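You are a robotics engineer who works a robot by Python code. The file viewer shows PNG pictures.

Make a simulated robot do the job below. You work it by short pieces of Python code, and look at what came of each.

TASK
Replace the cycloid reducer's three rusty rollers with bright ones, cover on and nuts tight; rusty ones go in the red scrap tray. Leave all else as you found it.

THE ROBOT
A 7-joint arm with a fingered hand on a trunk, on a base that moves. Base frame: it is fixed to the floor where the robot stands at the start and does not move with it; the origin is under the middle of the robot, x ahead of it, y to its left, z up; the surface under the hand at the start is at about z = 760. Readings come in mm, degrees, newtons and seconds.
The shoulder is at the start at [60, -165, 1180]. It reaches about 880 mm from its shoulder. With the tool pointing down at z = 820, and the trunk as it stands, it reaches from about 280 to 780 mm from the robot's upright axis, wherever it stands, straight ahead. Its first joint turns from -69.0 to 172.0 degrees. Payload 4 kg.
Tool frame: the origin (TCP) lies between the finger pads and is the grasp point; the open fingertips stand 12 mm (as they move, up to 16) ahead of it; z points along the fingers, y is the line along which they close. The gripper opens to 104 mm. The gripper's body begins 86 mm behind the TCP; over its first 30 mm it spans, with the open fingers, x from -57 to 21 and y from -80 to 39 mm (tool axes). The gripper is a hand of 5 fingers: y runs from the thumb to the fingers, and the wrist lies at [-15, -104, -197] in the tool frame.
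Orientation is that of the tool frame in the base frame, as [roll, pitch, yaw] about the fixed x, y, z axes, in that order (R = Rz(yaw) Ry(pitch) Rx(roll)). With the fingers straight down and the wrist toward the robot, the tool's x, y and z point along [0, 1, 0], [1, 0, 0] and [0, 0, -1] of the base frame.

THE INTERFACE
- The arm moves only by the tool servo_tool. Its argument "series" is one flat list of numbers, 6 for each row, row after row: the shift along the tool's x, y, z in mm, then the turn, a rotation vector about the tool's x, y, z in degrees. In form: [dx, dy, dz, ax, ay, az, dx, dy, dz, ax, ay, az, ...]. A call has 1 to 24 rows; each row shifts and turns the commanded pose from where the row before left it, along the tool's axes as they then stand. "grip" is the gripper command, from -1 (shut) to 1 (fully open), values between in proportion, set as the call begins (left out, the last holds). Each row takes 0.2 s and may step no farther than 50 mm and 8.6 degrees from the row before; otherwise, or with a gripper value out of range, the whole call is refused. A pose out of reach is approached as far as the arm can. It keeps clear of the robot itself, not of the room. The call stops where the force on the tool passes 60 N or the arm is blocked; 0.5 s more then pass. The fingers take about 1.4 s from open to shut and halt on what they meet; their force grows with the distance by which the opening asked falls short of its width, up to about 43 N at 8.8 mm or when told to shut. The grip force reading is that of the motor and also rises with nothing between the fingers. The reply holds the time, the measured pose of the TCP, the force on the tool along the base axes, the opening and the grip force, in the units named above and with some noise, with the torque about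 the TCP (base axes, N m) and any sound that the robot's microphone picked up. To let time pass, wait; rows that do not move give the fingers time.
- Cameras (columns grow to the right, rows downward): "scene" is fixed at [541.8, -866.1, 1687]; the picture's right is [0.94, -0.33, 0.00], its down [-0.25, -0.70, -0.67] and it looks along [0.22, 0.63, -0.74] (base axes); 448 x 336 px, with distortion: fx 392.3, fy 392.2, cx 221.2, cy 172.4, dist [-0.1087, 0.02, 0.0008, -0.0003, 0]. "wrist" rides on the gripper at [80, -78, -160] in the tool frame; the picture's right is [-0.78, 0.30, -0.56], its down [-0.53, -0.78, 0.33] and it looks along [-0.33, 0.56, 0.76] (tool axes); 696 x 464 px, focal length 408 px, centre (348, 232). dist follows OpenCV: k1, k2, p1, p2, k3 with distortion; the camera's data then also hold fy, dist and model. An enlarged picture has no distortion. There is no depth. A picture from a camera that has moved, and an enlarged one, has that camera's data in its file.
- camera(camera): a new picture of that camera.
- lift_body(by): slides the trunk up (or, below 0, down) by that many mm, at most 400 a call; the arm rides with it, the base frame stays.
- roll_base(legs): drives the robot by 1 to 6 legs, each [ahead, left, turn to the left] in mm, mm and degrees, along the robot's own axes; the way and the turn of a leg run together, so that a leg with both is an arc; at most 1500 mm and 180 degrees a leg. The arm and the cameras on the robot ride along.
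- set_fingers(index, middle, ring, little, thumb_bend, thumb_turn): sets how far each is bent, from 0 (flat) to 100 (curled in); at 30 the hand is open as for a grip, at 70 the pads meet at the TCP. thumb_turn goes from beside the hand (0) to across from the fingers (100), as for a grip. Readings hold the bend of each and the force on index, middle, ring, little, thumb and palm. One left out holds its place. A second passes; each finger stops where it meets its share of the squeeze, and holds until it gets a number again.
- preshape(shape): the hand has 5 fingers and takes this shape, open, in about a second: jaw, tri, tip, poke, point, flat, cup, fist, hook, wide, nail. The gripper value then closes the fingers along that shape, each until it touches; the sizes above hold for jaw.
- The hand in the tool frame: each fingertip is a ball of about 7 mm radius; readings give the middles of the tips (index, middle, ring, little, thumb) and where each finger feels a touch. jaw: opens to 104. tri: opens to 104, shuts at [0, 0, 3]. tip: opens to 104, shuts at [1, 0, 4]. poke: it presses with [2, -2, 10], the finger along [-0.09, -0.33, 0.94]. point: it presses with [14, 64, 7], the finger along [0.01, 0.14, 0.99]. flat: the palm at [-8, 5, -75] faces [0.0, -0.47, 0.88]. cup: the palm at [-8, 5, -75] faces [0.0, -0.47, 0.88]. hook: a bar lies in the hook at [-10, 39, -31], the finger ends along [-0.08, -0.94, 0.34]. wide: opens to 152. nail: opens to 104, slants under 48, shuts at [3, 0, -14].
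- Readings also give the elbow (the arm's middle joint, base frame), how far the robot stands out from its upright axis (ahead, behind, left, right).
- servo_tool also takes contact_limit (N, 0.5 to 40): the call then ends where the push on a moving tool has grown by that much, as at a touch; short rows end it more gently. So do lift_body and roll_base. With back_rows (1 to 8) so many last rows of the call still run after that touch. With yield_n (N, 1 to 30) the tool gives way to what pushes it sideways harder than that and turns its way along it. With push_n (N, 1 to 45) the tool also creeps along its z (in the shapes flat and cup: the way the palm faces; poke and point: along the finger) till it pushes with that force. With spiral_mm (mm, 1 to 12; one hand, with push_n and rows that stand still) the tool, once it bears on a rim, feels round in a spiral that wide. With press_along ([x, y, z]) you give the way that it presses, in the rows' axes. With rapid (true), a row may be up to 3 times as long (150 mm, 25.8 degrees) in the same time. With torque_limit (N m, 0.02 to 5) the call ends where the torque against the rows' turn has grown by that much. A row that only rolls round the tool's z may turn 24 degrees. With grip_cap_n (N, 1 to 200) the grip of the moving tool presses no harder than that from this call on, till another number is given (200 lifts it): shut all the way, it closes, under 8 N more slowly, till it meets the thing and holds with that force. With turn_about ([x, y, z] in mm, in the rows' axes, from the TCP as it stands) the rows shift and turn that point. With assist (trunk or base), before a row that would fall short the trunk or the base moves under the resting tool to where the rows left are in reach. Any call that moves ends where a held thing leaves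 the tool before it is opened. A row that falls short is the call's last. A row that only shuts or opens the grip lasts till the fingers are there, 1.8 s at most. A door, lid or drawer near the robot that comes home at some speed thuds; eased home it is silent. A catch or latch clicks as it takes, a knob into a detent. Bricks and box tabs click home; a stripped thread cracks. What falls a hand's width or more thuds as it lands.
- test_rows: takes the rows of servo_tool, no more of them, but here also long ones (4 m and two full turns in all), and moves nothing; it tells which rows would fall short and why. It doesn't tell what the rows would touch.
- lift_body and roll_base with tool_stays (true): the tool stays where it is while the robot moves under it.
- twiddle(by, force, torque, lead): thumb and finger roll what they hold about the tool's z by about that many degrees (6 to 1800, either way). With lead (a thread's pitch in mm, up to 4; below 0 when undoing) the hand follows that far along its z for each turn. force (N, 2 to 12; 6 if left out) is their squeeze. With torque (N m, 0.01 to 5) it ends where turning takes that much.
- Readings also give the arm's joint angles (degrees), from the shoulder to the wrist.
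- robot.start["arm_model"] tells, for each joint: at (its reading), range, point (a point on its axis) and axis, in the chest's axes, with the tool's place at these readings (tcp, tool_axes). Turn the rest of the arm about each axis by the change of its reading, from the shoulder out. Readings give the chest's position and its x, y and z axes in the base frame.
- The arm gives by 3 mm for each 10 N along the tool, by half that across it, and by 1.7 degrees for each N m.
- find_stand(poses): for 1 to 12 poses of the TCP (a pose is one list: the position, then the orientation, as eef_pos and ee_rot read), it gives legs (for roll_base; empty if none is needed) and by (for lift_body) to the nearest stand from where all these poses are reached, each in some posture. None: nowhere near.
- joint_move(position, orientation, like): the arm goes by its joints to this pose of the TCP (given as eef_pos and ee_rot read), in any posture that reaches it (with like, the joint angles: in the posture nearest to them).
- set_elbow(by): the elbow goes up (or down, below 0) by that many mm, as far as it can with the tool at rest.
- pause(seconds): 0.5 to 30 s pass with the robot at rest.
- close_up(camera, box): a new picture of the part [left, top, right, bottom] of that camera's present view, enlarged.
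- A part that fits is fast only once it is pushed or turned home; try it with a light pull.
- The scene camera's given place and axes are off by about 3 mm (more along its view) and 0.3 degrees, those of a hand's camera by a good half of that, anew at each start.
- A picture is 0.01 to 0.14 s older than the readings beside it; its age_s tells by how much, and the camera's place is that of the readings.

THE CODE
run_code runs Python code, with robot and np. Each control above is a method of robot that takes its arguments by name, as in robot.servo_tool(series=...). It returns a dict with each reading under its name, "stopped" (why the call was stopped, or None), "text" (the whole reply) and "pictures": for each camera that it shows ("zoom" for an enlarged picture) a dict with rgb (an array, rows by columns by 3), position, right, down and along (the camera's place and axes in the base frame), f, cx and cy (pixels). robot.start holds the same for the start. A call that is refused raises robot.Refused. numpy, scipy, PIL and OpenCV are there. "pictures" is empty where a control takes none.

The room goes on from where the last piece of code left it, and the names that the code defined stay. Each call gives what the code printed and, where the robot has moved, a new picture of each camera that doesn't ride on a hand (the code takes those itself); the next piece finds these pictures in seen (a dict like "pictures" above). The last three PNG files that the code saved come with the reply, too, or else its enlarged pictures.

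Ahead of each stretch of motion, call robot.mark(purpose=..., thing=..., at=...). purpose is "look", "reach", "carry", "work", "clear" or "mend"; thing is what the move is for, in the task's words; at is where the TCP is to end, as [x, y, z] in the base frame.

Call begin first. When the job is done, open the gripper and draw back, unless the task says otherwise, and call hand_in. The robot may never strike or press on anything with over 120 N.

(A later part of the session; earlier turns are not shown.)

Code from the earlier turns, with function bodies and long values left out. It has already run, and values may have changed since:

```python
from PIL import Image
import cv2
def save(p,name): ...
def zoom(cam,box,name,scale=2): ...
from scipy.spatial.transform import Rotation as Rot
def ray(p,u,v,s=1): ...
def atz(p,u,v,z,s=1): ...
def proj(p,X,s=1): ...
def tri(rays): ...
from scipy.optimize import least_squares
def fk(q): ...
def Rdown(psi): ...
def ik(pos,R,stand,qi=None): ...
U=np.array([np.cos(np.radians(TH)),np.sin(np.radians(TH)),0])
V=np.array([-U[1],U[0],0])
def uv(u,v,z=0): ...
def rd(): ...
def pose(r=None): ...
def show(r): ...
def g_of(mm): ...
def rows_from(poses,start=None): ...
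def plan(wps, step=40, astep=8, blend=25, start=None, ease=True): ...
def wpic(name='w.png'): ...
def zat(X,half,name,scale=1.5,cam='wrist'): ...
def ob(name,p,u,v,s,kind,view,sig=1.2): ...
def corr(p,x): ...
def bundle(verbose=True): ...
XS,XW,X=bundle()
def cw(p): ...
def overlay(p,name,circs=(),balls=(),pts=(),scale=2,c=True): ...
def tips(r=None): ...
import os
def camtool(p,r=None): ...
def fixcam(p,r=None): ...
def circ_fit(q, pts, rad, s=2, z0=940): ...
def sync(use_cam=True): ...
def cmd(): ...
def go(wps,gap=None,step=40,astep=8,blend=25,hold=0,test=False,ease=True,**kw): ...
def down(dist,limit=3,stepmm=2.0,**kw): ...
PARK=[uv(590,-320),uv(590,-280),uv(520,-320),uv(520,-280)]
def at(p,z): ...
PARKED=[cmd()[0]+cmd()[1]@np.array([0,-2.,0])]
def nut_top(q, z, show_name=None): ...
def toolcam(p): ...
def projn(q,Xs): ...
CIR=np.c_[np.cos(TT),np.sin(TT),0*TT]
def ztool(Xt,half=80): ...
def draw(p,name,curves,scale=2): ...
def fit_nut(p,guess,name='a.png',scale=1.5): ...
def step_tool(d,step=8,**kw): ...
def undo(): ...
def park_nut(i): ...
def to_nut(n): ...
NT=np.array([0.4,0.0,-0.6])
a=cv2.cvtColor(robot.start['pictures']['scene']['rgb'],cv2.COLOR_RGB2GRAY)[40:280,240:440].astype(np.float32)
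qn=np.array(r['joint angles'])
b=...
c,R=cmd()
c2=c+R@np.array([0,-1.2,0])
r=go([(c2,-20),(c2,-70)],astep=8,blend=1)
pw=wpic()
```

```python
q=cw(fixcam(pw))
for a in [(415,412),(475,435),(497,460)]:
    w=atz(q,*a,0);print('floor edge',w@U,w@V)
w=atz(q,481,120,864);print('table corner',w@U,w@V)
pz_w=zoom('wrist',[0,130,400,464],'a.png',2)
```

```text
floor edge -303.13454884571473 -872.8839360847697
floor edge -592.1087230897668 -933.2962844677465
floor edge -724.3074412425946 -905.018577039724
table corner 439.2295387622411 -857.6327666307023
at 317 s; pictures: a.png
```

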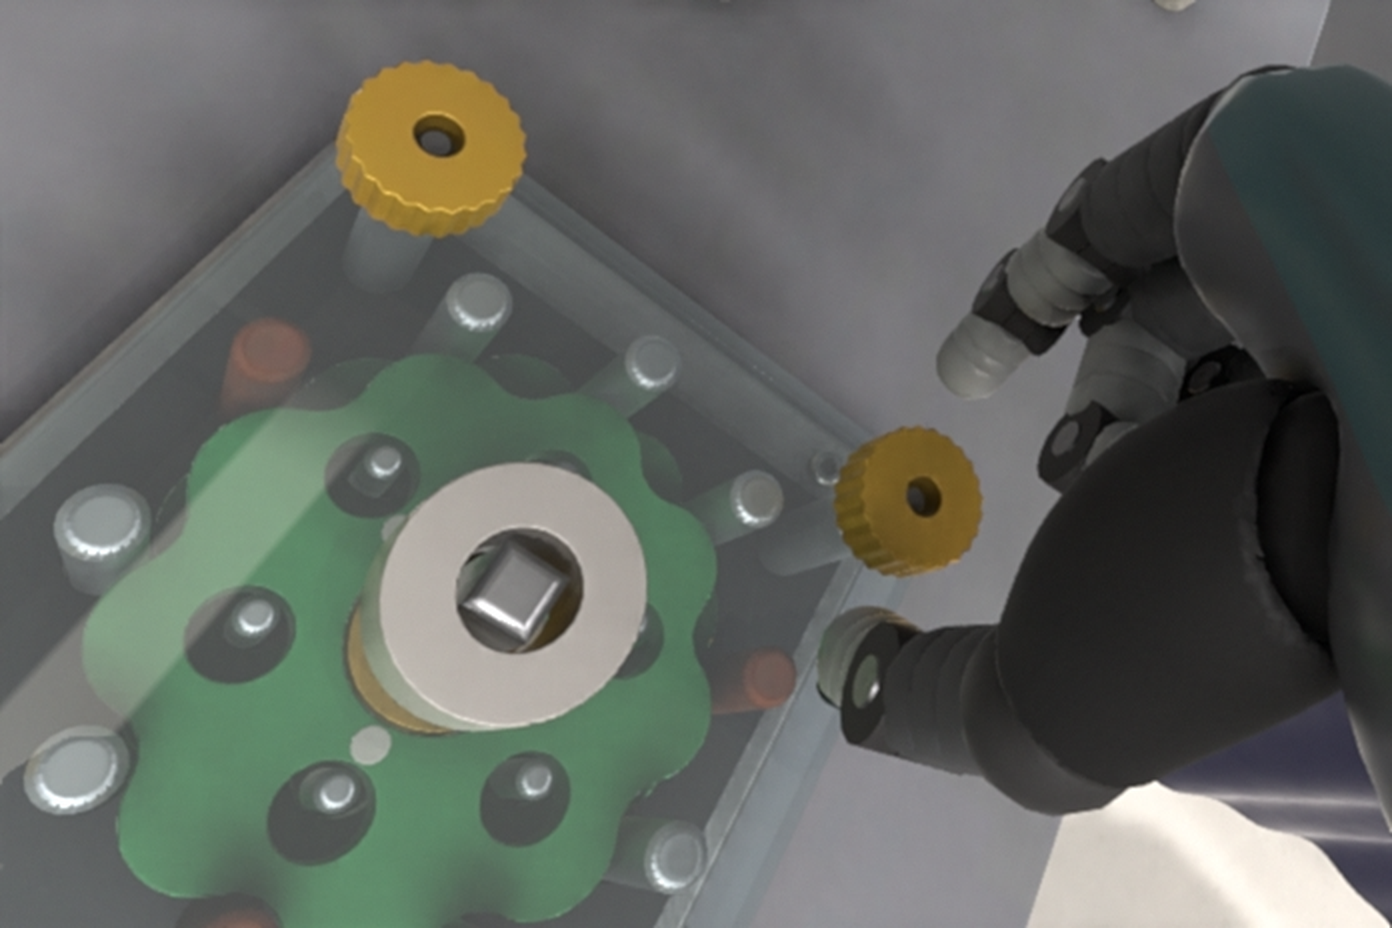

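```python
r=show(robot.roll_base(legs=[[0,85,0]],tool_stays=True));sync()
print(r['elbow'],np.array(r['elbow'])@U,np.array(r['elbow'])@V,r['stands out'],r['robot x, y, heading'])
x=fit_nut(ztool([0,0,5]),[0,0,3])
```

```text
t 319.1 pos [643.2, -362.2, 935.5] rot [-180.0, 0.1, 20.0] F [-0.2, -0.2, -0.8] T [0.02, 0.02, 0.0] gap 40.9 gf 0.2 stop None
   tips [-0.1, 28.0, 4.1] [-0.5, -28.8, 3.4] ff [0.0, 0.0, 0.0, 0.0, 0.1, 0.0] q [113.0, 46.4, -125.4, 124.2, -101.0, 100.6, -22.0]
   >> stops so far: 2
[552.8, -556.9, 1264.5] 401.6531738259158 -674.0921138505987 [457.0, 240.0, 240.0, 479.0] [170.8, -240.8, 14.4]
nut in tool [ 0.7 -0.9  0.6] med res 0.42 inl 0.84
at 319 s; pictures: scene, a.png
```

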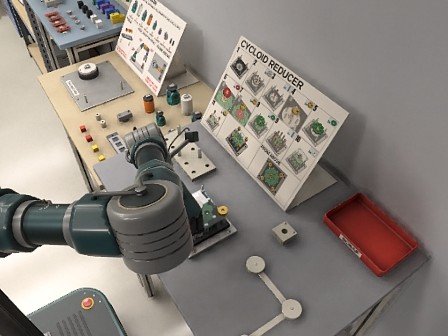

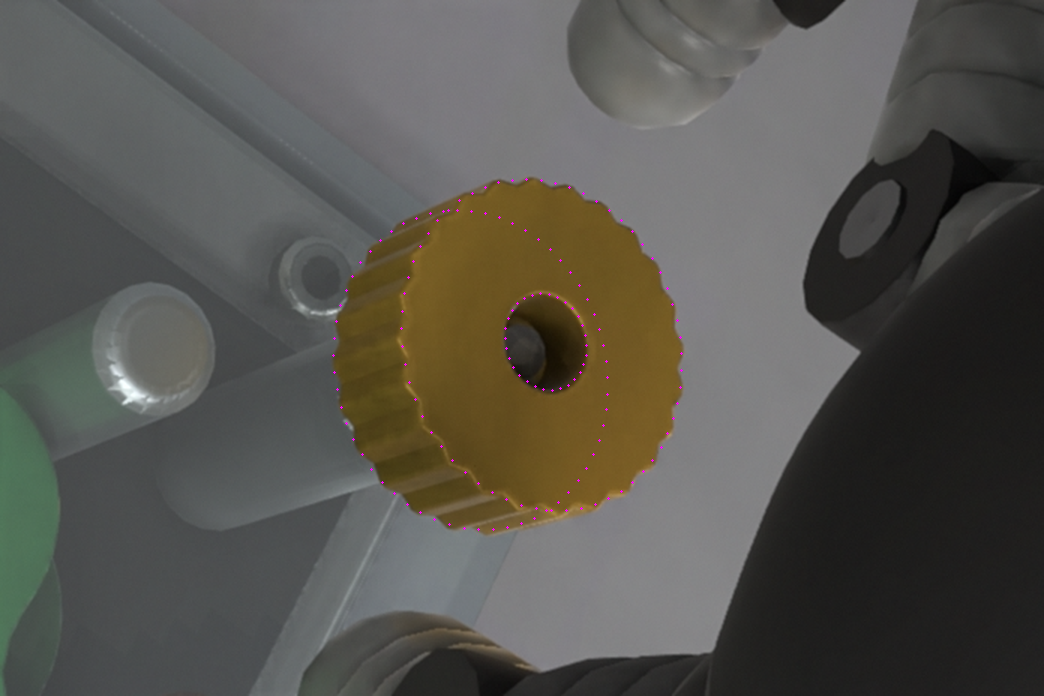

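```python
step_tool([0.2,-0.5,1.0],ease=False)
x=fit_nut(ztool([0,0,3]),[0,0,0],None)
robot.mark(purpose='work',thing='cover nut',at=list(at(X['n4'],945)))
r=undo();print(r['elbow'],np.array(r['elbow'])@V,r['stands out'])
pz=ztool([0,0,3]);x=fit_nut(pz,[0,0,0])
```

```text
t 319.6 pos [643.8, -360.6, 935.8] rot [-180.0, 0.1, 20.0] F [0.1, -0.6, -0.5] T [0.01, -0.01, 0.0] gap 40.9 gf 0.0 stop None
   tips [-0.1, 28.0, 4.1] [-0.5, -28.8, 3.4] ff [0.0, 0.0, 0.0, 0.0, 0.1, 0.1] q [112.8, 46.2, -125.4, 124.2, -101.0, 100.6, -21.8]
   >> joints allow a turn about the tool's z of: [230.0, -120.0]
   >> stops so far: 2
nut in tool [ 0.9 -0.6 -0.2] med res 0.43 inl 0.88
t 326.4 pos [645.3, -359.4, 936.3] rot [-179.5, 0.5, 92.2] F [0.8, -3.5, -0.2] T [0.02, -0.05, 0.0] gap 19.0 gf 6.7 stop the arm was blocked (forearm on something outside); the commanded pose is now the measured one
   tips [0.4, 15.9, 3.6] [-0.8, -16.0, 3.2] ff [6.2, 0.0, 0.0, 0.0, 5.7, 0.1] q [122.0, 72.5, -135.0, 139.0, -133.2, 68.9, -91.8]
   >> touch: [[0.3, 10.9, 3.8], -, -, -, [-0.1, -9.6, 1.4]]
   >> the forearm leant on something, up to 19 N
   >> stops so far: 3
   >> stopped: the arm was blocked (forearm on something outside); the commanded pose is now the measured one
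   >> fingers rolled: -63.0
   >> strokes: 2
total -63.0
[453.8, -673.7, 1224.6] -763.472387015268 [473.0, 240.0, 240.0, 560.0]
nut in tool [-2.3 -0.3 -0.5] med res 0.74 inl 0.66
at 326 s; pictures: scene, a.png
```

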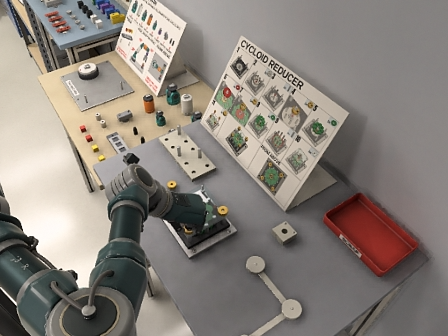

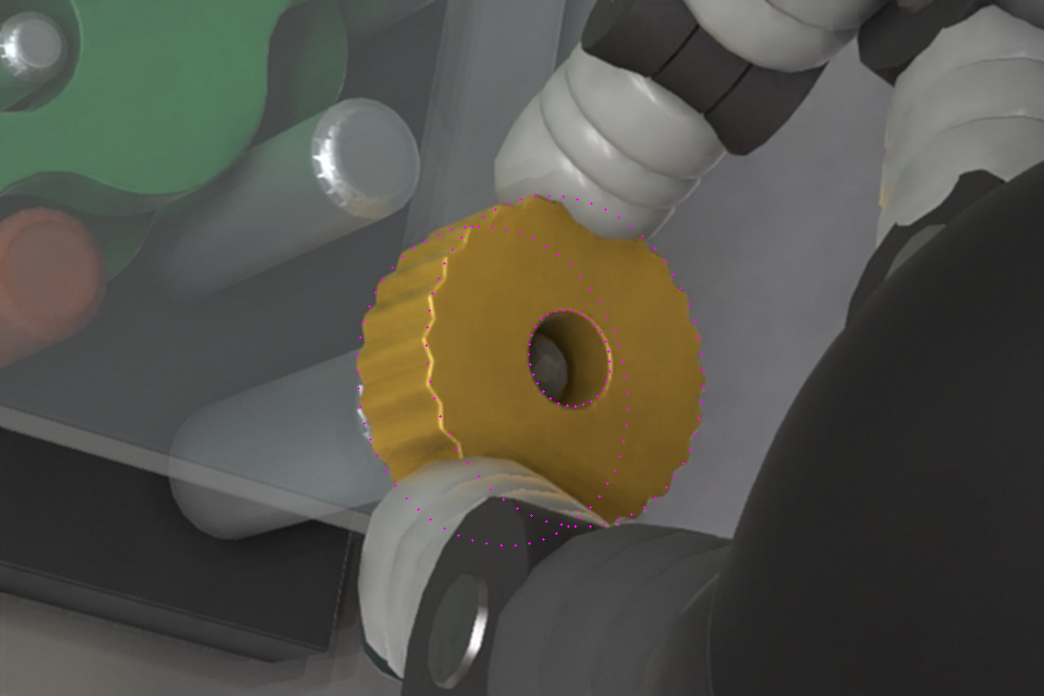

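```python
print(r['text'])
o=q['position'];print('cam',o@U,o@V,o[2])
for a in [(640,258),(696,243),(665,251),(415,412),(440,418),(475,435),(497,460)]:
    o,d=ray(q,*a);du,dv=d@U,d@V
    print(a,'heading',np.degrees(np.arctan2(dv,du)).round(1),[ (vv,round(o@U+du*(vv-o@V)/dv),round(o[2]+d[2]*(vv-o@V)/dv)) for vv in (-760,-800,-840,-880)])
im=Image.fromarray(pw['rgb']).crop((380,150,696,464)).resize((1106,1099),Image.LANCZOS);im.point(lambda v:255*(v/255)**0.6).save('a.png')
p=zoom('scene',[0,216,160,336],'b.png',2)
```

```text
time: 326.4
eef_pos: [645.3, -359.4, 936.3]
ee_rot: [-179.5, 0.5, 92.2]
contact_force: [0.8, -3.5, -0.2]
ft_torque: [0.02, -0.05, 0.0]
finger_gap: 19.0
grasp_force: 6.7
shape: tip
bend: [63.0, 100.0, 100.0, 100.0, 63.0, 100.0]
finger forces: [6.2, 0.0, 0.0, 0.0, 5.7, 0.1]
fingertips: [[0.4, 15.9, 3.6], [-8.3, -3.3, -58.3], [-24.5, -4.0, -64.6], [-37.2, -5.0, -70.0], [-0.8, -16.0, 3.2]]
touch: [[0.3, 10.9, 3.8], -, -, -, [-0.1, -9.6, 1.4]]
joint angles: [122.0, 72.5, -135.0, 139.0, -133.2, 68.9, -91.8]
elbow: [453.8, -673.7, 1224.6]
the forearm leant on something, up to 19 N
trunk travel left (down, up): [-672.0, 238.0]
robot x, y, heading: [171.1, -241.0, 14.6]
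stands out: [473.0, 240.0, 240.0, 560.0]
chest position: [177.2, -244.8, 1177.7]
chest axes: [[0.9687, 0.2481, -0.0041], [-0.2481, 0.9687, 0.0016], [0.0044, -0.0006, 1.0]]
stops so far: 3
stopped: the arm was blocked (forearm on something outside); the commanded pose is now the measured one
fingers rolled: -63.0
strokes: 2
cam 608.8905599835681 -421.2175865877598 1097.001774731875
(640, 258) heading -136.3 [(-760, 255, 940), (-800, 213, 921), (-840, 171, 903), (-880, 129, 884)]
(696, 243) heading -136.2 [(-760, 256, 988), (-800, 214, 975), (-840, 172, 962), (-880, 130, 949)]
(665, 251) heading -136.2 [(-760, 255, 963), (-800, 214, 947), (-840, 172, 931), (-880, 130, 915)]
(415, 412) heading -153.7 [(-760, -75, 274), (-800, -156, 177), (-840, -237, 80), (-880, -318, -17)]
(440, 418) heading -154.6 [(-760, -104, 333), (-800, -188, 242), (-840, -272, 152), (-880, -356, 62)]
(475, 435) heading -156.9 [(-760, -186, 371), (-800, -279, 286), (-840, -373, 200), (-880, -467, 114)]
(497, 460) heading -160.1 [(-760, -325, 329), (-800, -435, 238), (-840, -545, 147), (-880, -655, 57)]
at 326 s; pictures: a.png, b.png
```

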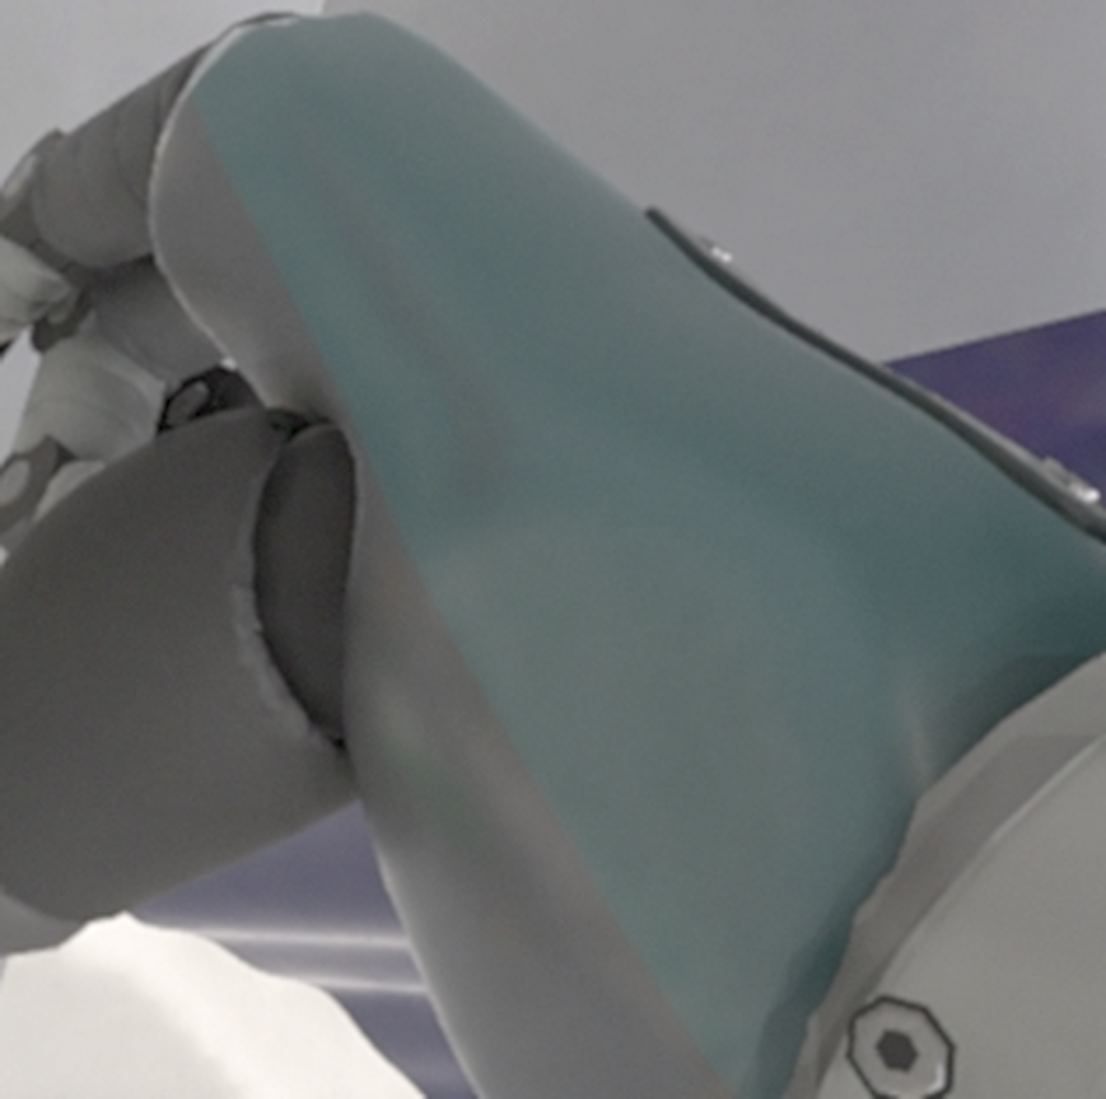

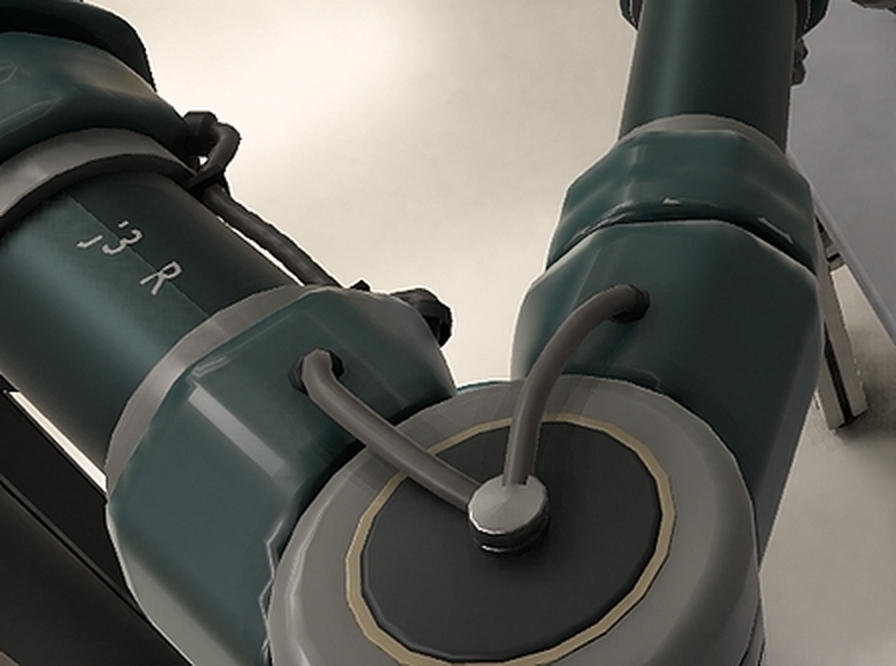

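```python
def Rtilt(psi,tilt):  # fingers lean forward (along heading psi) by tilt
    return Rdown(psi)@Rot.from_euler('x',-tilt,degrees=True).as_matrix()
print(Rtilt(0,30)[:,2].round(2).tolist())
qn=np.array(r['joint angles'])
def clear_curtain(el,b):
    sh=np.array([b[0],b[1],0])+U*57-V*164;a=np.array([sh@U,sh@V]);e=np.array([el@U,el@V]);cn=np.array([215,-800])
    t=np.clip((cn-a)@(e-a)/((e-a)@(e-a)),0,1);return np.linalg.norm(a+t*(e-a)-cn)-75
for su,sv in [(110,-185)]:
    b=uv(su,sv);print('stand',su,sv)
    for n,p_,psis in [('n4',X['n4'],(14,0,-40,-100,-160)),('n3',X['n3'],(14,-10,-100,-160)),('n1',X['n1'],(30,0,-120)),('r0',X['r0'],(-76,-50)),('r7',X['r7'],(32,12,0)),('r3',X['r3'],(-4,)),('p1',X['p1'],(-76,-50,0)),('p2',X['p2'],(-76,0)),('p3',X['p3'],(-76,0)),('park',at(PARK[2],876),(14,-10)),('cov',uv(540,-190,880),(14,-10))]:
      for psi in psis:
        q_,e,m,el=ik(p_,Rdown(psi),(b[0],b[1],14,1180),qn);print('  ',n,psi,q_,round(e,1),round(m),'clear',round(clear_curtain(el,b)))
    for tp in (uv(890,-670,900),uv(900,-690,900)):
      for psi,tl in [(-20,0),(-20,20),(-20,35),(-35,35)]:
        q_,e,m,el=ik(tp,Rtilt(psi,tl),(b[0],b[1],14,1180),qn);print('   tray',psi,tl,q_,round(e,1),round(m),round(clear_curtain(el,b)))
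```

```text
[0.5, -0.0, -0.87]
stand 110 -185
   n4 14 [  -1.   105.6  -18.3  128.9 -123.5   39.4 -121.8] 0.0 15 clear 50
   n4 0 [  -8.3  100.8   -7.7  131.6 -130.2   54.7 -106. ] 0.0 12 clear 43
   n4 -40 [  84.9   77.2  -94.5  130.7 -132.    95.5  -71.8] 0.0 13 clear 58
   n4 -100 [ 110.4   56.7 -124.6  111.1  -95.1  105.8  -15.4] 0.0 9 clear 152
   n4 -160 [ 104.7   56.1 -119.4   90.4  -66.1  106.8   24.9] 0.0 8 clear 160
   n3 14 [  72.9   78.9  -79.4  112.  -118.7   55.6 -138.8] 0.0 32 clear 51
   n3 -10 [  77.5   74.3  -84.4  115.1 -130.6   71.6 -108.1] 0.0 29 clear 68
   n3 -100 [ 106.3   44.8 -123.1   89.   -93.7  102.5  -26.4] 0.0 12 clear 223
   n3 -160 [ 100.7   40.1 -121.3   62.8  -63.5  109.1   11.6] 0.0 6 clear 254
   n1 30 [  60.9   83.9  -69.9  133.4 -121.7   55.8 -138.6] 0.0 11 clear 40
   n1 0 [  72.7   76.1  -82.4  137.9 -135.9   79.   -99.6] 0.0 6 clear 60
   n1 -120 [ 109.9   41.3 -125.1  104.6  -73.5  102.3    9.8] 0.0 13 clear 240
   r0 -76 [ 106.8   41.1 -124.1  110.3 -100.4   98.4  -23.3] 0.0 17 clear 244
   r0 -50 [ 102.5   49.7 -118.3  120.  -118.5   96.2  -44. ] 0.0 19 clear 198
   r7 32 [ -18.3  113.4   -9.7  126.4 -120.4   21.6 -133.3] 0.0 18 clear 64
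   r7 12 [  37.6   88.3  -51.6  131.5 -131.1   56.8 -122.8] 0.0 13 clear 39
   r7 0 [  49.3   85.2  -62.9  133.3 -136.6   67.4 -108.5] 0.0 11 clear 39
   r3 -4 [  74.5   72.1  -84.8  116.6 -133.4   68.8 -108.6] 0.0 27 clear 77
   p1 -76 [  94.6   -6.4 -116.2   53.7  -89.9  102.8  -33.3] 0.0 12 clear 379
   p1 -50 [  97.4    0.5 -115.6   71.1 -101.2   94.   -45.9] 0.0 21 clear 378
   p1 0 [  94.6   17.4 -108.8   92.6 -124.6   74.8  -80.9] 0.0 38 clear 350
   p2 -76 [ 102.     8.4 -121.5   79.8  -86.8   97.5  -23.8] 0.0 17 clear 369
   p2 0 [  93.8   32.9 -107.9  109.1 -130.1   77.3  -80.3] 0.0 34 clear 293
   p3 -76 [  99.3   11.3 -120.1   71.6  -91.9   97.6  -33.2] 0.0 17 clear 364
   p3 0 [  91.    36.8 -104.2  101.5 -130.    72.5  -90.6] 0.0 34 clear 275
   park 14 [  67.1   62.4  -90.6  138.7 -149.5   77.9  -96.7] 0.0 5 clear 120
   park -10 [  87.6   50.2 -112.6  137.1 -142.7   91.4  -62. ] 0.0 7 clear 198
   cov 14 [  90.8   31.  -112.3  128.8 -140.3   81.9  -71.8] 0.0 15 clear 302
   cov -10 [ 101.    17.7 -121.1  124.  -124.7   86.9  -42.9] 0.0 20 clear 348
   tray -20 0 [  81.9   26.8  -91.6    7.   -97.7   44.3 -160.2] 25.4 5 319
   tray -20 20 [  81.9   39.4 -104.6   36.6 -130.9   31.7 -113.7] 0.0 33 259
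   tray -20 35 [  88.6   39.2 -133.2   47.9 -164.    33.3  -59.2] 0.0 0 257
   tray -35 35 [  83.    33.4 -121.3   39.6 -154.1   47.6  -70.7] 0.0 10 288
   tray -20 0 [  82.1   28.   -96.9    7.   -91.9   42.3 -161.3] 40.2 5 314
   tray -20 20 [  79.7   33.6 -102.4   21.5 -118.2   26.7 -129.3] 0.0 19 288
   tray -20 35 [  83.5   38.5 -124.5   38.8 -164.    28.   -65.9] 0.0 0 262
   tray -35 35 [  80.5   30.  -121.3   28.4 -150.3   40.9  -74.4] 0.0 14 303
at 326 s; pictures: none, as the robot has not moved
```

```python
robot.mark(purpose='mend',thing='cover nut',at=list(at(X['n4'],938)))
r=show(robot.servo_tool(series=[0.]*12,grip=g_of(42)));sync()
x=fit_nut(ztool([0,0,5]),[0,0,0],None)
c,R=cmd();c2=c+R@np.array([x[0],x[1],-1.5])
r=go([(c2,-45)],astep=8)
print('elbow',np.array(r['elbow'])@U,np.array(r['elbow'])@V)
r=show(robot.roll_base(legs=[[0,90,0]],tool_stays=True));sync()
b=np.array(r['robot x, y, heading'][:2]+[0]);print('elbow',np.array(r['elbow'])@U,np.array(r['elbow'])@V,'base',b@U,b@V,r['robot x, y, heading'])
x=fit_nut(ztool([0,0,5]),[0,0,3])
```

```text
t 328.0 pos [644.0, -358.1, 935.7] rot [-179.5, 0.3, 92.3] F [-0.6, 0.5, 0.3] T [0.01, -0.02, 0.03] gap 41.8 gf 0.0 stop None
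   tips [0.0, 27.2, 4.2] [-0.3, -28.4, 3.5] ff [0.0, 0.0, 0.0, 0.0, 0.0, 0.1] q [122.1, 72.6, -135.0, 139.2, -133.2, 68.9, -91.8]
   >> mean force: [0.15, -0.92, -0.26]
   >> joints allow a turn about the tool's z of: [300.0, -50.0]
   >> the forearm leant on something, up to 14 N
   >> stops so far: 3
nut in tool [-3.3  0.2 -0.2] med res 0.47 inl 0.9
t 329.9 pos [643.4, -363.4, 936.9] rot [-179.8, -0.1, 44.9] F [0.8, -0.6, 0.2] T [0.01, -0.02, 0.0] gap 41.8 gf 0.0 stop None
   tips [0.0, 27.2, 4.2] [-0.3, -28.4, 3.5] ff [0.0, 0.0, 0.1, 0.0, 0.1, 0.1] q [109.2, 55.8, -120.1, 132.8, -117.7, 99.1, -44.2]
   >> joints allow a turn about the tool's z of: [250.0, -90.0]
   >> the forearm leant on something, up to 14 N
   >> stops so far: 3
elbow 366.6815096522157 -715.5635824154077
t 332.6 pos [643.5, -363.1, 937.1] rot [179.9, -0.1, 44.7] F [0.3, 0.4, 0.2] T [0.01, 0.0, 0.02] gap 41.8 gf 0.0 stop None
   tips [0.0, 27.2, 4.2] [-0.3, -28.4, 3.5] ff [0.0, 0.1, 0.0, 0.0, 0.0, 0.0] q [112.5, 73.1, -123.9, 131.1, -126.4, 94.2, -61.1]
   >> stops so far: 3
elbow 278.80545236746644 -668.7127707246007 base 108.53083054342576 -185.56815142031837 [150.2, -153.8, 14.5]
nut in tool [ 1.5 -1.   1.5] med res 0.36 inl 0.9
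at 333 s; pictures: scene, a.png
```

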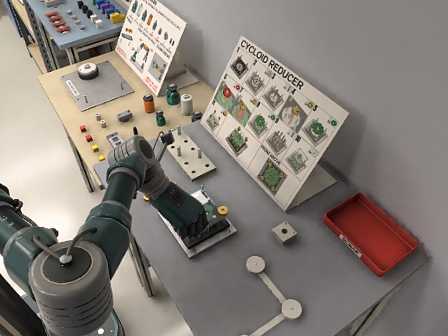

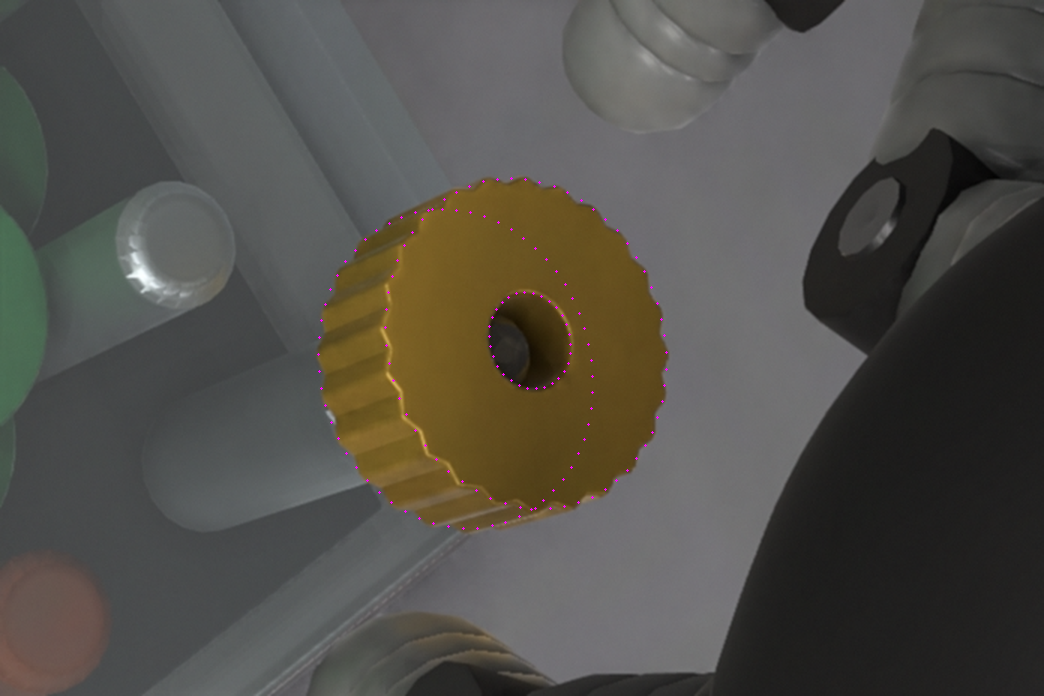

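```python
step_tool((x-NT)*0.85,ease=False)
x=fit_nut(ztool([0,0,3]),[0,0,0],None)
robot.mark(purpose='work',thing='cover nut',at=list(at(X['n4'],945)))
r=undo();print('elbow',np.array(r['elbow'])@U,np.array(r['elbow'])@V,r['stands out'])
pz=ztool([0,0,3]);x=fit_nut(pz,[0,0,0])
```

```text
t 333.1 pos [644.1, -359.7, 935.8] rot [179.9, -0.1, 44.7] F [0.0, 0.6, -0.3] T [0.0, 0.01, 0.01] gap 41.8 gf 0.1 stop None
   tips [0.0, 27.2, 4.2] [-0.3, -28.4, 3.5] ff [0.0, 0.0, 0.0, 0.0, 0.0, 0.0] q [112.2, 72.6, -124.0, 131.0, -126.4, 94.1, -60.5]
   >> joints allow a turn about the tool's z of: [260.0, -80.0]
   >> stops so far: 3
nut in tool [-0.2  0.5  0.1] med res 0.43 inl 0.91
t 408.1 pos [645.8, -363.3, 939.2] rot [179.7, -0.2, 105.0] F [-0.6, -0.1, 0.7] T [0.03, 0.0, 0.0] gap 25.2 gf 0.1 stop None
   tips [-0.4, 20.0, 4.2] [-1.0, -21.5, 2.8] ff [0.0, 0.0, 0.0, 0.1, 0.0, 0.0] q [99.4, 94.7, -107.3, 129.9, -120.8, 55.2, -136.0]
   >> mean force: [-0.18, 0.25, 0.07]
   >> stops so far: 3
   >> fingers rolled: -960.0
   >> strokes: 6
t 439.5 pos [644.0, -362.4, 944.9] rot [179.9, 0.0, 105.2] F [-0.7, 0.2, -1.6] T [0.0, -0.03, 0.03] gap 18.9 gf 8.1 stop it has come off its thread and is still held
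   tips [1.0, 16.3, 3.8] [0.0, -16.1, 3.2] ff [7.1, 0.0, 0.0, 0.0, 7.3, 0.0] q [99.5, 94.8, -105.9, 130.3, -119.6, 56.4, -136.7]
   >> touch: [[1.2, 11.2, 3.9], -, -, -, [-0.2, -10.2, 2.2]]
   >> stops so far: 3
   >> fingers rolled: -360.0
   >> strokes: 3
   >> stopped: it has come off its thread and is still held
total -1320.0
elbow 163.00945826691446 -692.0936977863092 [471.0, 240.0, 240.0, 578.0]
nut in tool [-0.3 -0.2  0.1] med res 0.71 inl 0.7
at 440 s; pictures: scene, a.png
```

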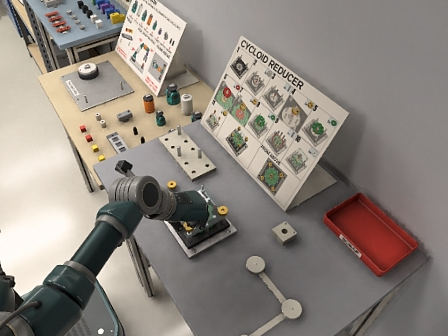

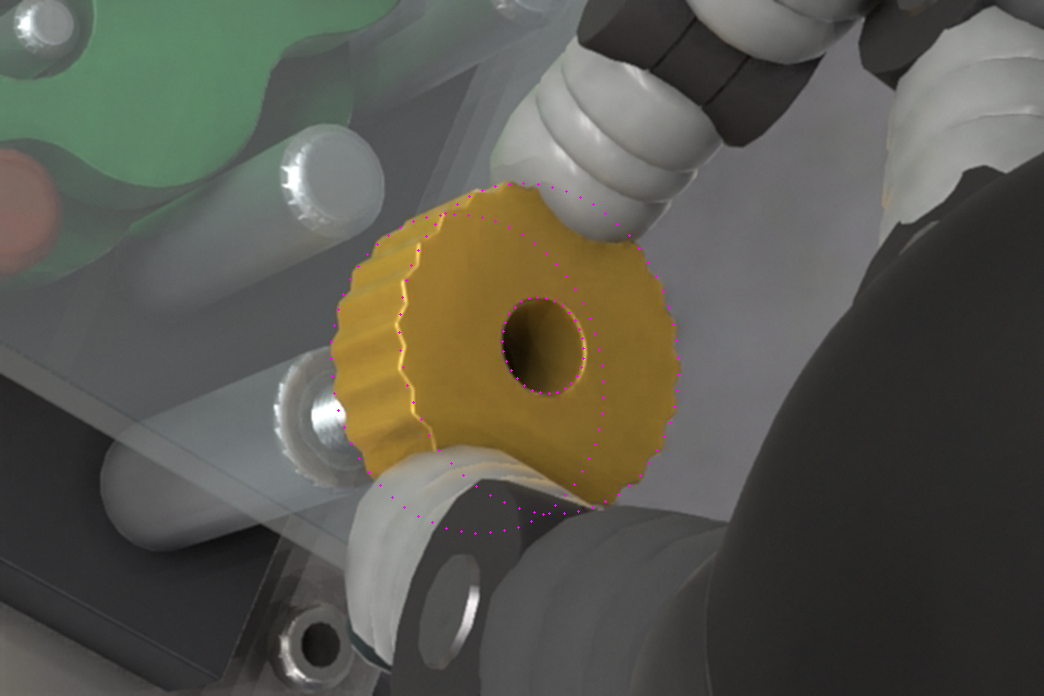

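```python
def chk(wps,**kw):
    ps=plan(wps,start=cmd(),**kw);t=robot.test_rows(series=rows_from(ps,cmd())[:144])['text'].split('fingertips')[0].strip()
    ok=t.startswith('every row is in reach')
    if not ok: print('TEST',t)
    return ok
def park_nut(i,via=()):
    c=cmd()[0]
    w=[(at(c,970),None)]+list(via)+[(at(PARK[i],955),14),(at(PARK[i],883),14)]
    if not chk(w,step=36,blend=15): return False
    robot.mark(purpose='carry',thing='cover nut',at=list(at(PARK[i],876)))
    r=go(w,step=36,blend=15,grip_cap_n=7)
    if r['stopped'] or r['finger forces'][0]<2: return False
    r=down(13,limit=2,stepmm=1.5)
    if not r['stopped']: return False
    x=fit_nut(ztool([0,0,3]),[0,0,0],None)
    PARKED.append(cmd()[0]+cmd()[1]@x)
    robot.mark(purpose='clear',thing='cover nut',at=list(at(PARK[i],900)))
    show(robot.servo_tool(series=[0.]*12,grip=g_of(42)))
    return True
def to_nut(n,psi=14):
    c=cmd()[0];w=[(at(c,965),None),(at(n,978),psi),(at(n,952),psi)]
    if not chk(w,step=38,blend=15): return None
    robot.mark(purpose='reach',thing='cover nut',at=list(at(n,935)))
    go(w,step=38,blend=15)
    return fit_nut(ztool([0,0,18]),[0,0,15])
if park_nut(3,[(uv(555,-390,972),14)]):
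    x=to_nut(X['n3'],0)
```

```text
t 442.1 pos [570.1, -145.5, 882.6] rot [179.8, -0.1, 104.3] F [0.4, -0.6, 0.8] T [0.01, 0.03, 0.0] gap 15.6 gf 6.4 stop None
   tips [-0.1, 15.6, 4.6] [0.0, -16.1, 3.2] ff [6.4, 0.0, 0.1, 0.0, 6.5, 0.0] q [86.0, 51.4, -109.5, 139.4, -146.9, 80.6, -81.8]
   >> touch: [[2.0, 12.6, 3.8], -, -, -, [0.9, -9.9, 3.1]]
   >> joints allow a turn about the tool's z of: [290.0, -60.0]
   >> stops so far: 3
t 444.4 pos [571.6, -145.6, 875.0] rot [179.8, -0.1, 104.2] F [0.0, -0.5, -0.4] T [-0.01, 0.01, 0.04] gap 18.1 gf 7.3 stop stopped in row 9: the force on the tool changed by as much as was asked; the commanded pose now lies on the row's line, as far along as the tool got
   tips [1.0, 15.2, 3.8] [0.0, -16.1, 3.2] ff [6.7, 0.0, 0.0, 0.1, 6.8, 0.1] q [85.0, 51.3, -109.9, 138.5, -148.3, 79.9, -81.7]
   >> touch: [[0.7, 11.0, 4.0], -, -, -, [0.0, -11.2, 3.1]]
   >> joints allow a turn about the tool's z of: [290.0, -60.0]
   >> stops so far: 3
   >> stopped in row 9: the force on the tool changed by as much as was asked; the commanded pose now lies on the row's line, as far along as the tool got
nut in tool [-0.6 -0.5  1. ] med res 0.69 inl 0.63
t 446.0 pos [571.6, -145.5, 875.1] rot [179.8, -0.1, 104.2] F [-0.4, 0.2, -0.5] T [-0.01, -0.01, -0.01] gap 42.1 gf 0.0 stop None
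   tips [-0.2, 28.2, 3.7] [0.5, -28.5, 2.4] ff [0.0, 0.0, 0.0, 0.0, 0.1, 0.0] q [85.0, 51.3, -109.9, 138.5, -148.3, 79.9, -81.7]
   >> mean force: [0.12, -0.02, -0.01]
   >> joints allow a turn about the tool's z of: [290.0, -60.0]
   >> stops so far: 3
t 448.7 pos [733.5, -340.4, 952.1] rot [179.8, -0.2, 89.9] F [0.8, -0.5, 0.3] T [0.03, -0.05, 0.0] gap 41.6 gf 0.0 stop None
   tips [-0.2, 28.2, 3.7] [0.5, -28.5, 2.4] ff [0.0, 0.0, 0.1, 0.0, 0.0, 0.1] q [93.5, 77.5, -100.0, 116.4, -125.1, 63.6, -117.0]
   >> joints allow a turn about the tool's z of: [310.0, -30.0]
   >> stops so far: 3
nut in tool [ 0.7  1.2 15. ] med res 0.38 inl 0.94
at 449 s; pictures: scene, a.png
```

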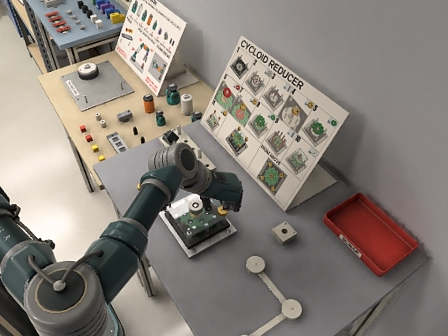

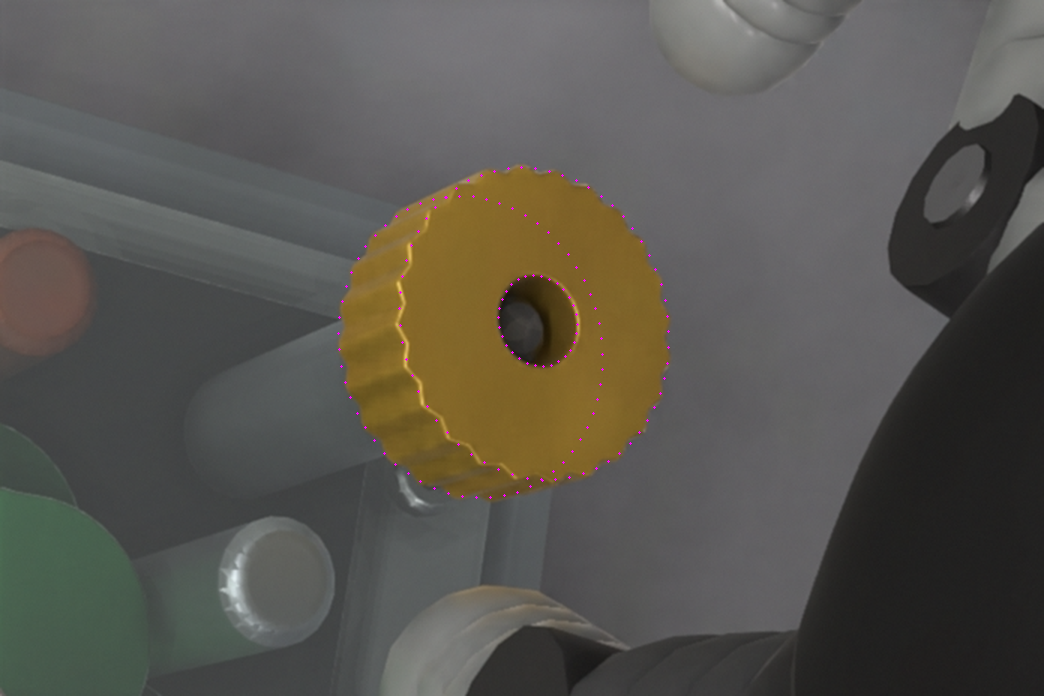

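```python
step_tool(x-NT)
x=fit_nut(ztool([0,0,3]),[0,0,0],None)
if np.abs(x-NT).max()<1.6:
    robot.mark(purpose='work',thing='cover nut',at=list(at(X['n3'],945)))
    r=undo();print('elbow',np.array(r['elbow'])@U,np.array(r['elbow'])@V)
    pz=ztool([0,0,3]);x=fit_nut(pz,[0,0,0])
```

```text
t 449.9 pos [738.0, -337.6, 935.7] rot [179.8, -0.2, 89.9] F [0.2, 0.0, 0.7] T [0.0, -0.01, 0.0] gap 41.6 gf 0.1 stop None
   tips [-0.2, 28.2, 3.7] [0.5, -28.5, 2.4] ff [0.0, 0.0, 0.0, 0.0, 0.0, 0.0] q [91.7, 76.7, -100.7, 115.5, -127.1, 61.9, -115.6]
   >> joints allow a turn about the tool's z of: [310.0, -30.0]
   >> stops so far: 3
nut in tool [-1.1 -1.3 -0. ] med res 0.46 inl 0.92
t 523.1 pos [735.7, -337.2, 938.0] rot [179.8, 0.5, 101.0] F [0.5, -0.6, 0.1] T [0.03, 0.01, 0.02] gap 23.3 gf 0.1 stop None
   tips [0.4, 20.0, 4.2] [-0.1, -20.6, 3.0] ff [0.1, 0.1, 0.1, 0.1, 0.0, 0.1] q [103.8, 78.0, -113.9, 114.4, -121.0, 53.1, -128.5]
   >> mean force: [-0.05, 0.14, -0.14]
   >> stops so far: 3
   >> fingers rolled: -910.0
   >> strokes: 6
t 567.1 pos [736.0, -338.6, 944.8] rot [-179.9, 0.8, 101.1] F [-0.1, 0.6, -0.3] T [0.02, 0.03, 0.02] gap 17.9 gf 8.0 stop it has come off its thread and is still held
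   tips [-0.4, 16.7, 3.4] [0.4, -15.9, 3.0] ff [8.0, 0.0, 0.0, 0.0, 8.0, 0.0] q [103.9, 77.9, -112.8, 114.4, -120.0, 54.3, -129.5]
   >> touch: [[1.0, 10.4, 4.5], -, -, -, [-1.3, -10.8, 2.9]]
   >> stops so far: 3
   >> fingers rolled: -540.0
   >> strokes: 4
   >> stopped: it has come off its thread and is still held
total -1450.0
elbow 256.0115880460002 -675.8092310601897
nut in tool [-0.6 -0.5 -0.2] med res 0.7 inl 0.72
at 567 s; pictures: scene, a.png
```

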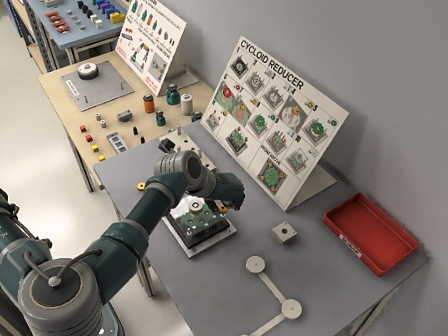

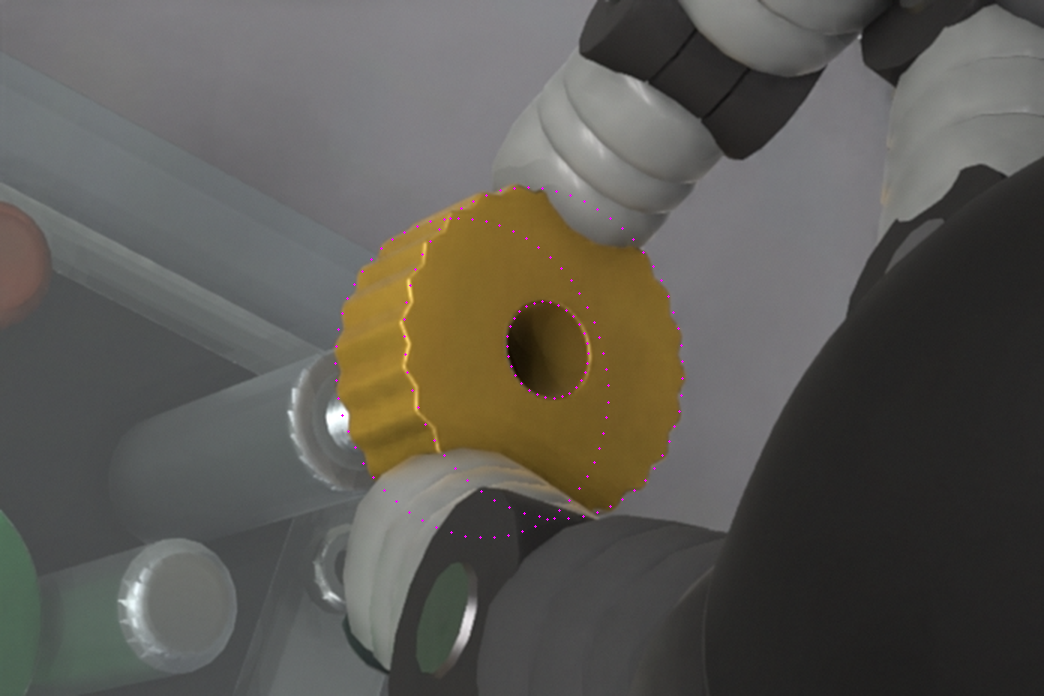

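```python
HUB=np.array([678.4,-304.5,938.0])
if park_nut(1):
    c=cmd()[0];w=[(at(c,962),None),(at(HUB,975),14),(at(HUB,956),14)]
    if chk(w,step=38,blend=15):
        robot.mark(purpose='reach',thing='cover',at=list(at(HUB,936)))
        go([(at(c,895),None)],ease=False) if 0 else None
        go(w,step=38,blend=15,gap=52)
        pz=ztool([0,0,20],110);save(pz,'x.png');Image.open('x.png').resize((1392,928),Image.LANCZOS).save('a.png');os.remove('x.png')
        pw=wpic()
print(PARKED)
```

```text
t 569.7 pos [639.7, -128.4, 881.8] rot [180.0, 0.2, 103.9] F [0.0, -0.6, -0.6] T [-0.01, -0.03, -0.01] gap 18.2 gf 7.1 stop None
   tips [-0.4, 16.7, 3.4] [0.4, -15.9, 3.0] ff [6.7, 0.0, 0.0, 0.1, 6.7, 0.0] q [91.7, 47.5, -112.7, 126.1, -141.4, 70.4, -86.5]
   >> touch: [[1.6, 10.1, 4.6], -, -, -, [0.4, -11.4, 3.9]]
   >> joints allow a turn about the tool's z of: [290.0, -50.0]
   >> stops so far: 3
t 572.0 pos [639.8, -129.6, 873.1] rot [180.0, 0.2, 103.9] F [0.7, -0.7, -0.3] T [0.01, 0.02, 0.02] gap 18.6 gf 7.1 stop stopped in row 9: the force on the tool changed by as much as was asked; the commanded pose now lies on the row's line, as far along as the tool got
   tips [-0.2, 15.8, 3.9] [0.4, -15.9, 3.0] ff [7.0, 0.0, 0.1, 0.0, 6.9, 0.0] q [90.7, 47.5, -113.1, 125.5, -142.7, 69.9, -86.1]
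   >> touch: [[0.8, 10.9, 3.9], -, -, -, [0.2, -10.6, 2.8]]
   >> joints allow a turn about the tool's z of: [300.0, -50.0]
   >> stops so far: 3
   >> stopped in row 9: the force on the tool changed by as much as was asked; the commanded pose now lies on the row's line, as far along as the tool got
nut in tool [-0.5 -0.4 -0. ] med res 0.71 inl 0.64
t 573.7 pos [642.1, -130.7, 873.6] rot [180.0, 0.2, 103.9] F [0.3, 0.1, -0.3] T [0.01, -0.01, -0.03] gap 42.4 gf 0.2 stop None
   tips [-0.7, 28.1, 3.6] [-0.4, -29.2, 2.6] ff [0.1, 0.0, 0.1, 0.0, 0.0, 0.1] q [90.6, 47.3, -113.0, 125.4, -142.7, 69.9, -86.1]
   >> mean force: [-0.09, 0.14, 0.3]
   >> joints allow a turn about the tool's z of: [300.0, -50.0]
   >> stops so far: 3
t 575.9 pos [679.1, -304.7, 955.6] rot [180.0, 0.1, 104.0] F [-0.2, 0.2, 0.4] T [-0.01, 0.0, -0.02] gap 50.3 gf 0.1 stop None
   tips [-0.2, 33.4, 4.0] [0.0, -33.0, 2.7] ff [0.0, 0.1, 0.1, 0.0, 0.0, 0.0] q [102.5, 80.9, -109.2, 126.5, -122.9, 59.4, -124.3]
   >> joints allow a turn about the tool's z of: [320.0, -20.0]
   >> stops so far: 3
[array([ 580. , -185.2,  873.4]), array([ 650. , -168.6,  872.9]), array([ 571.9, -146.6,  874. ]), array([ 639.9, -129.5,  873.1])]
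at 576 s; pictures: scene, a.png, w.png
```

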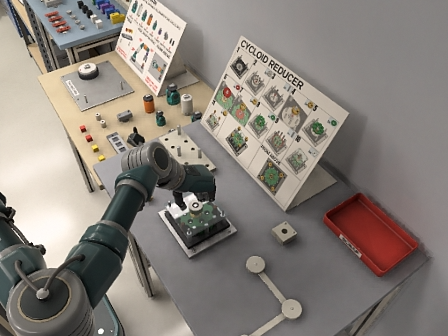

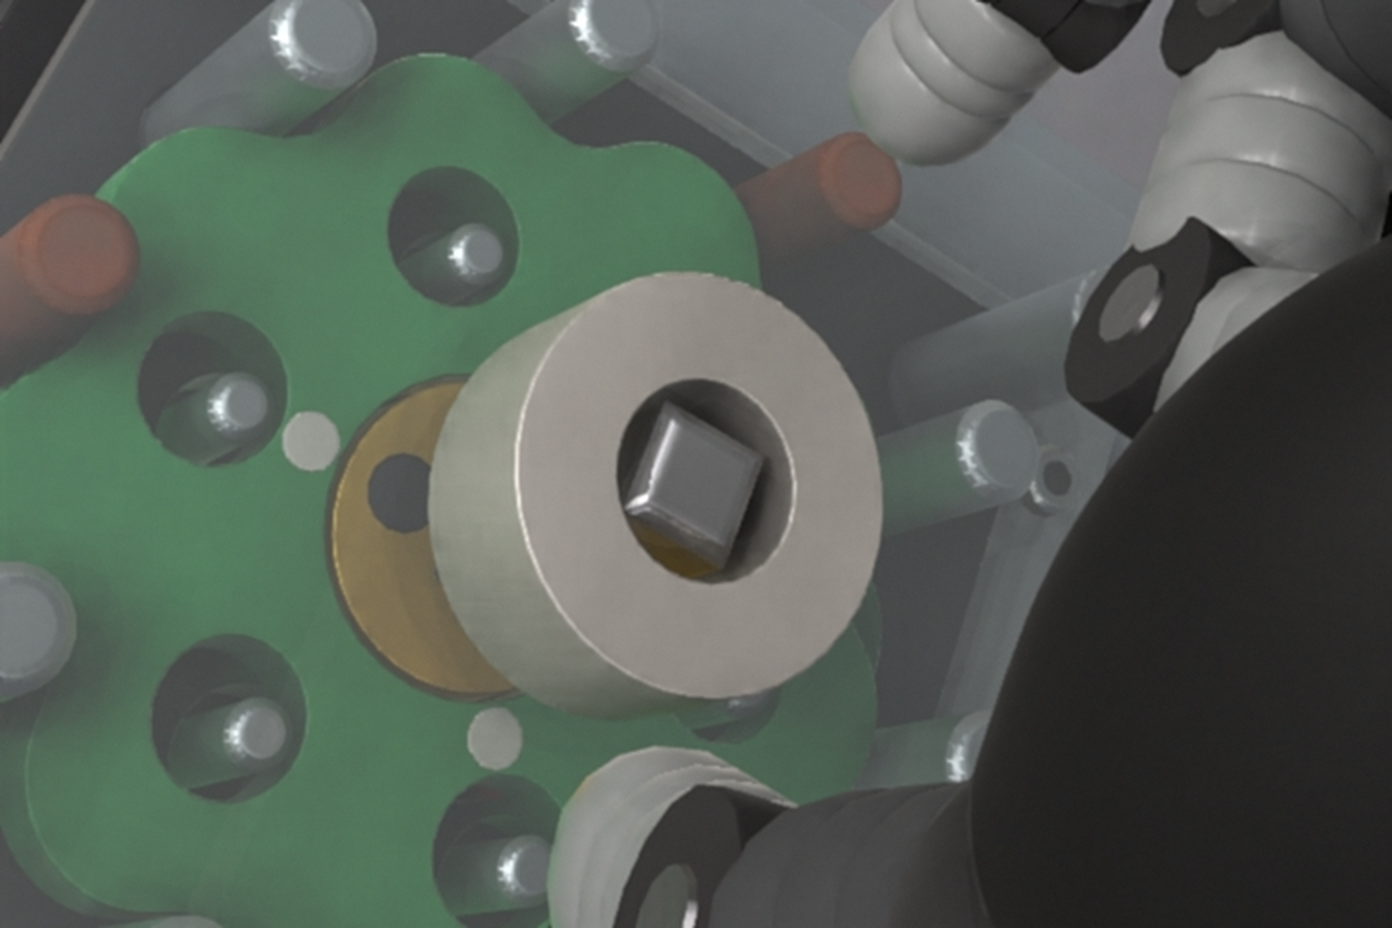

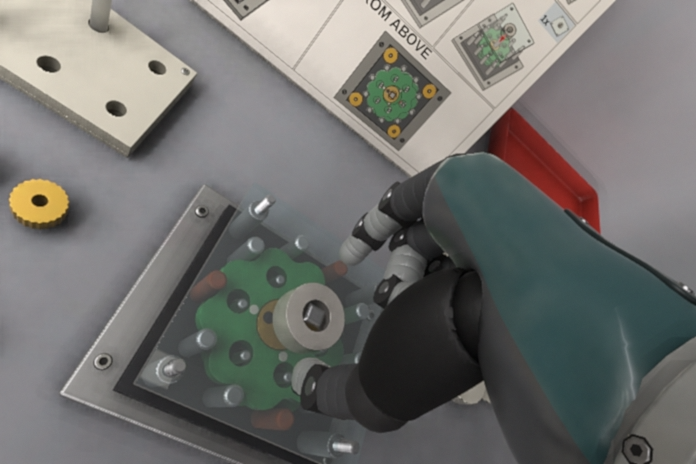

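```python
def tcirc(p,pts,rad,s=2,z0=15):
    q=toolcam(p)
    def f(x): return [np.linalg.norm(atz(q,u,v,x[2],s)[:2]-x[:2])-rad for u,v in pts]
    c=np.mean([atz(q,u,v,z0,s) for u,v in pts],0);so=least_squares(f,c);return so.x,np.abs(so.fun).max().round(2)
hp=[(690,272),(882,490),(710,697),(520,450),(556,336),(800,326),(850,612),(577,640)]
for rad in (16.5,17,17.5): print(rad,tcirc(pz,hp,rad))
xh=tcirc(pz,hp,17)[0]
draw(pz,'a.png',[xh+17*CIR[::3],xh+17*CIR[::3]+[0,0,12],xh+8.2*CIR[::6]])
print(cmd()[0]+cmd()[1]@xh)
pw_cov0=pw;r_cov0=rd()
```

```text
16.5 (array([ 0.6, -2.7, 15.7]), np.float64(0.4))
17 (array([-1.7, -0.4, 21. ]), np.float64(0.42))
17.5 (array([-4.1,  1.9, 26.4]), np.float64(0.43))
[ 678.4 -306.3  935. ]
at 576 s; pictures: a.png
```

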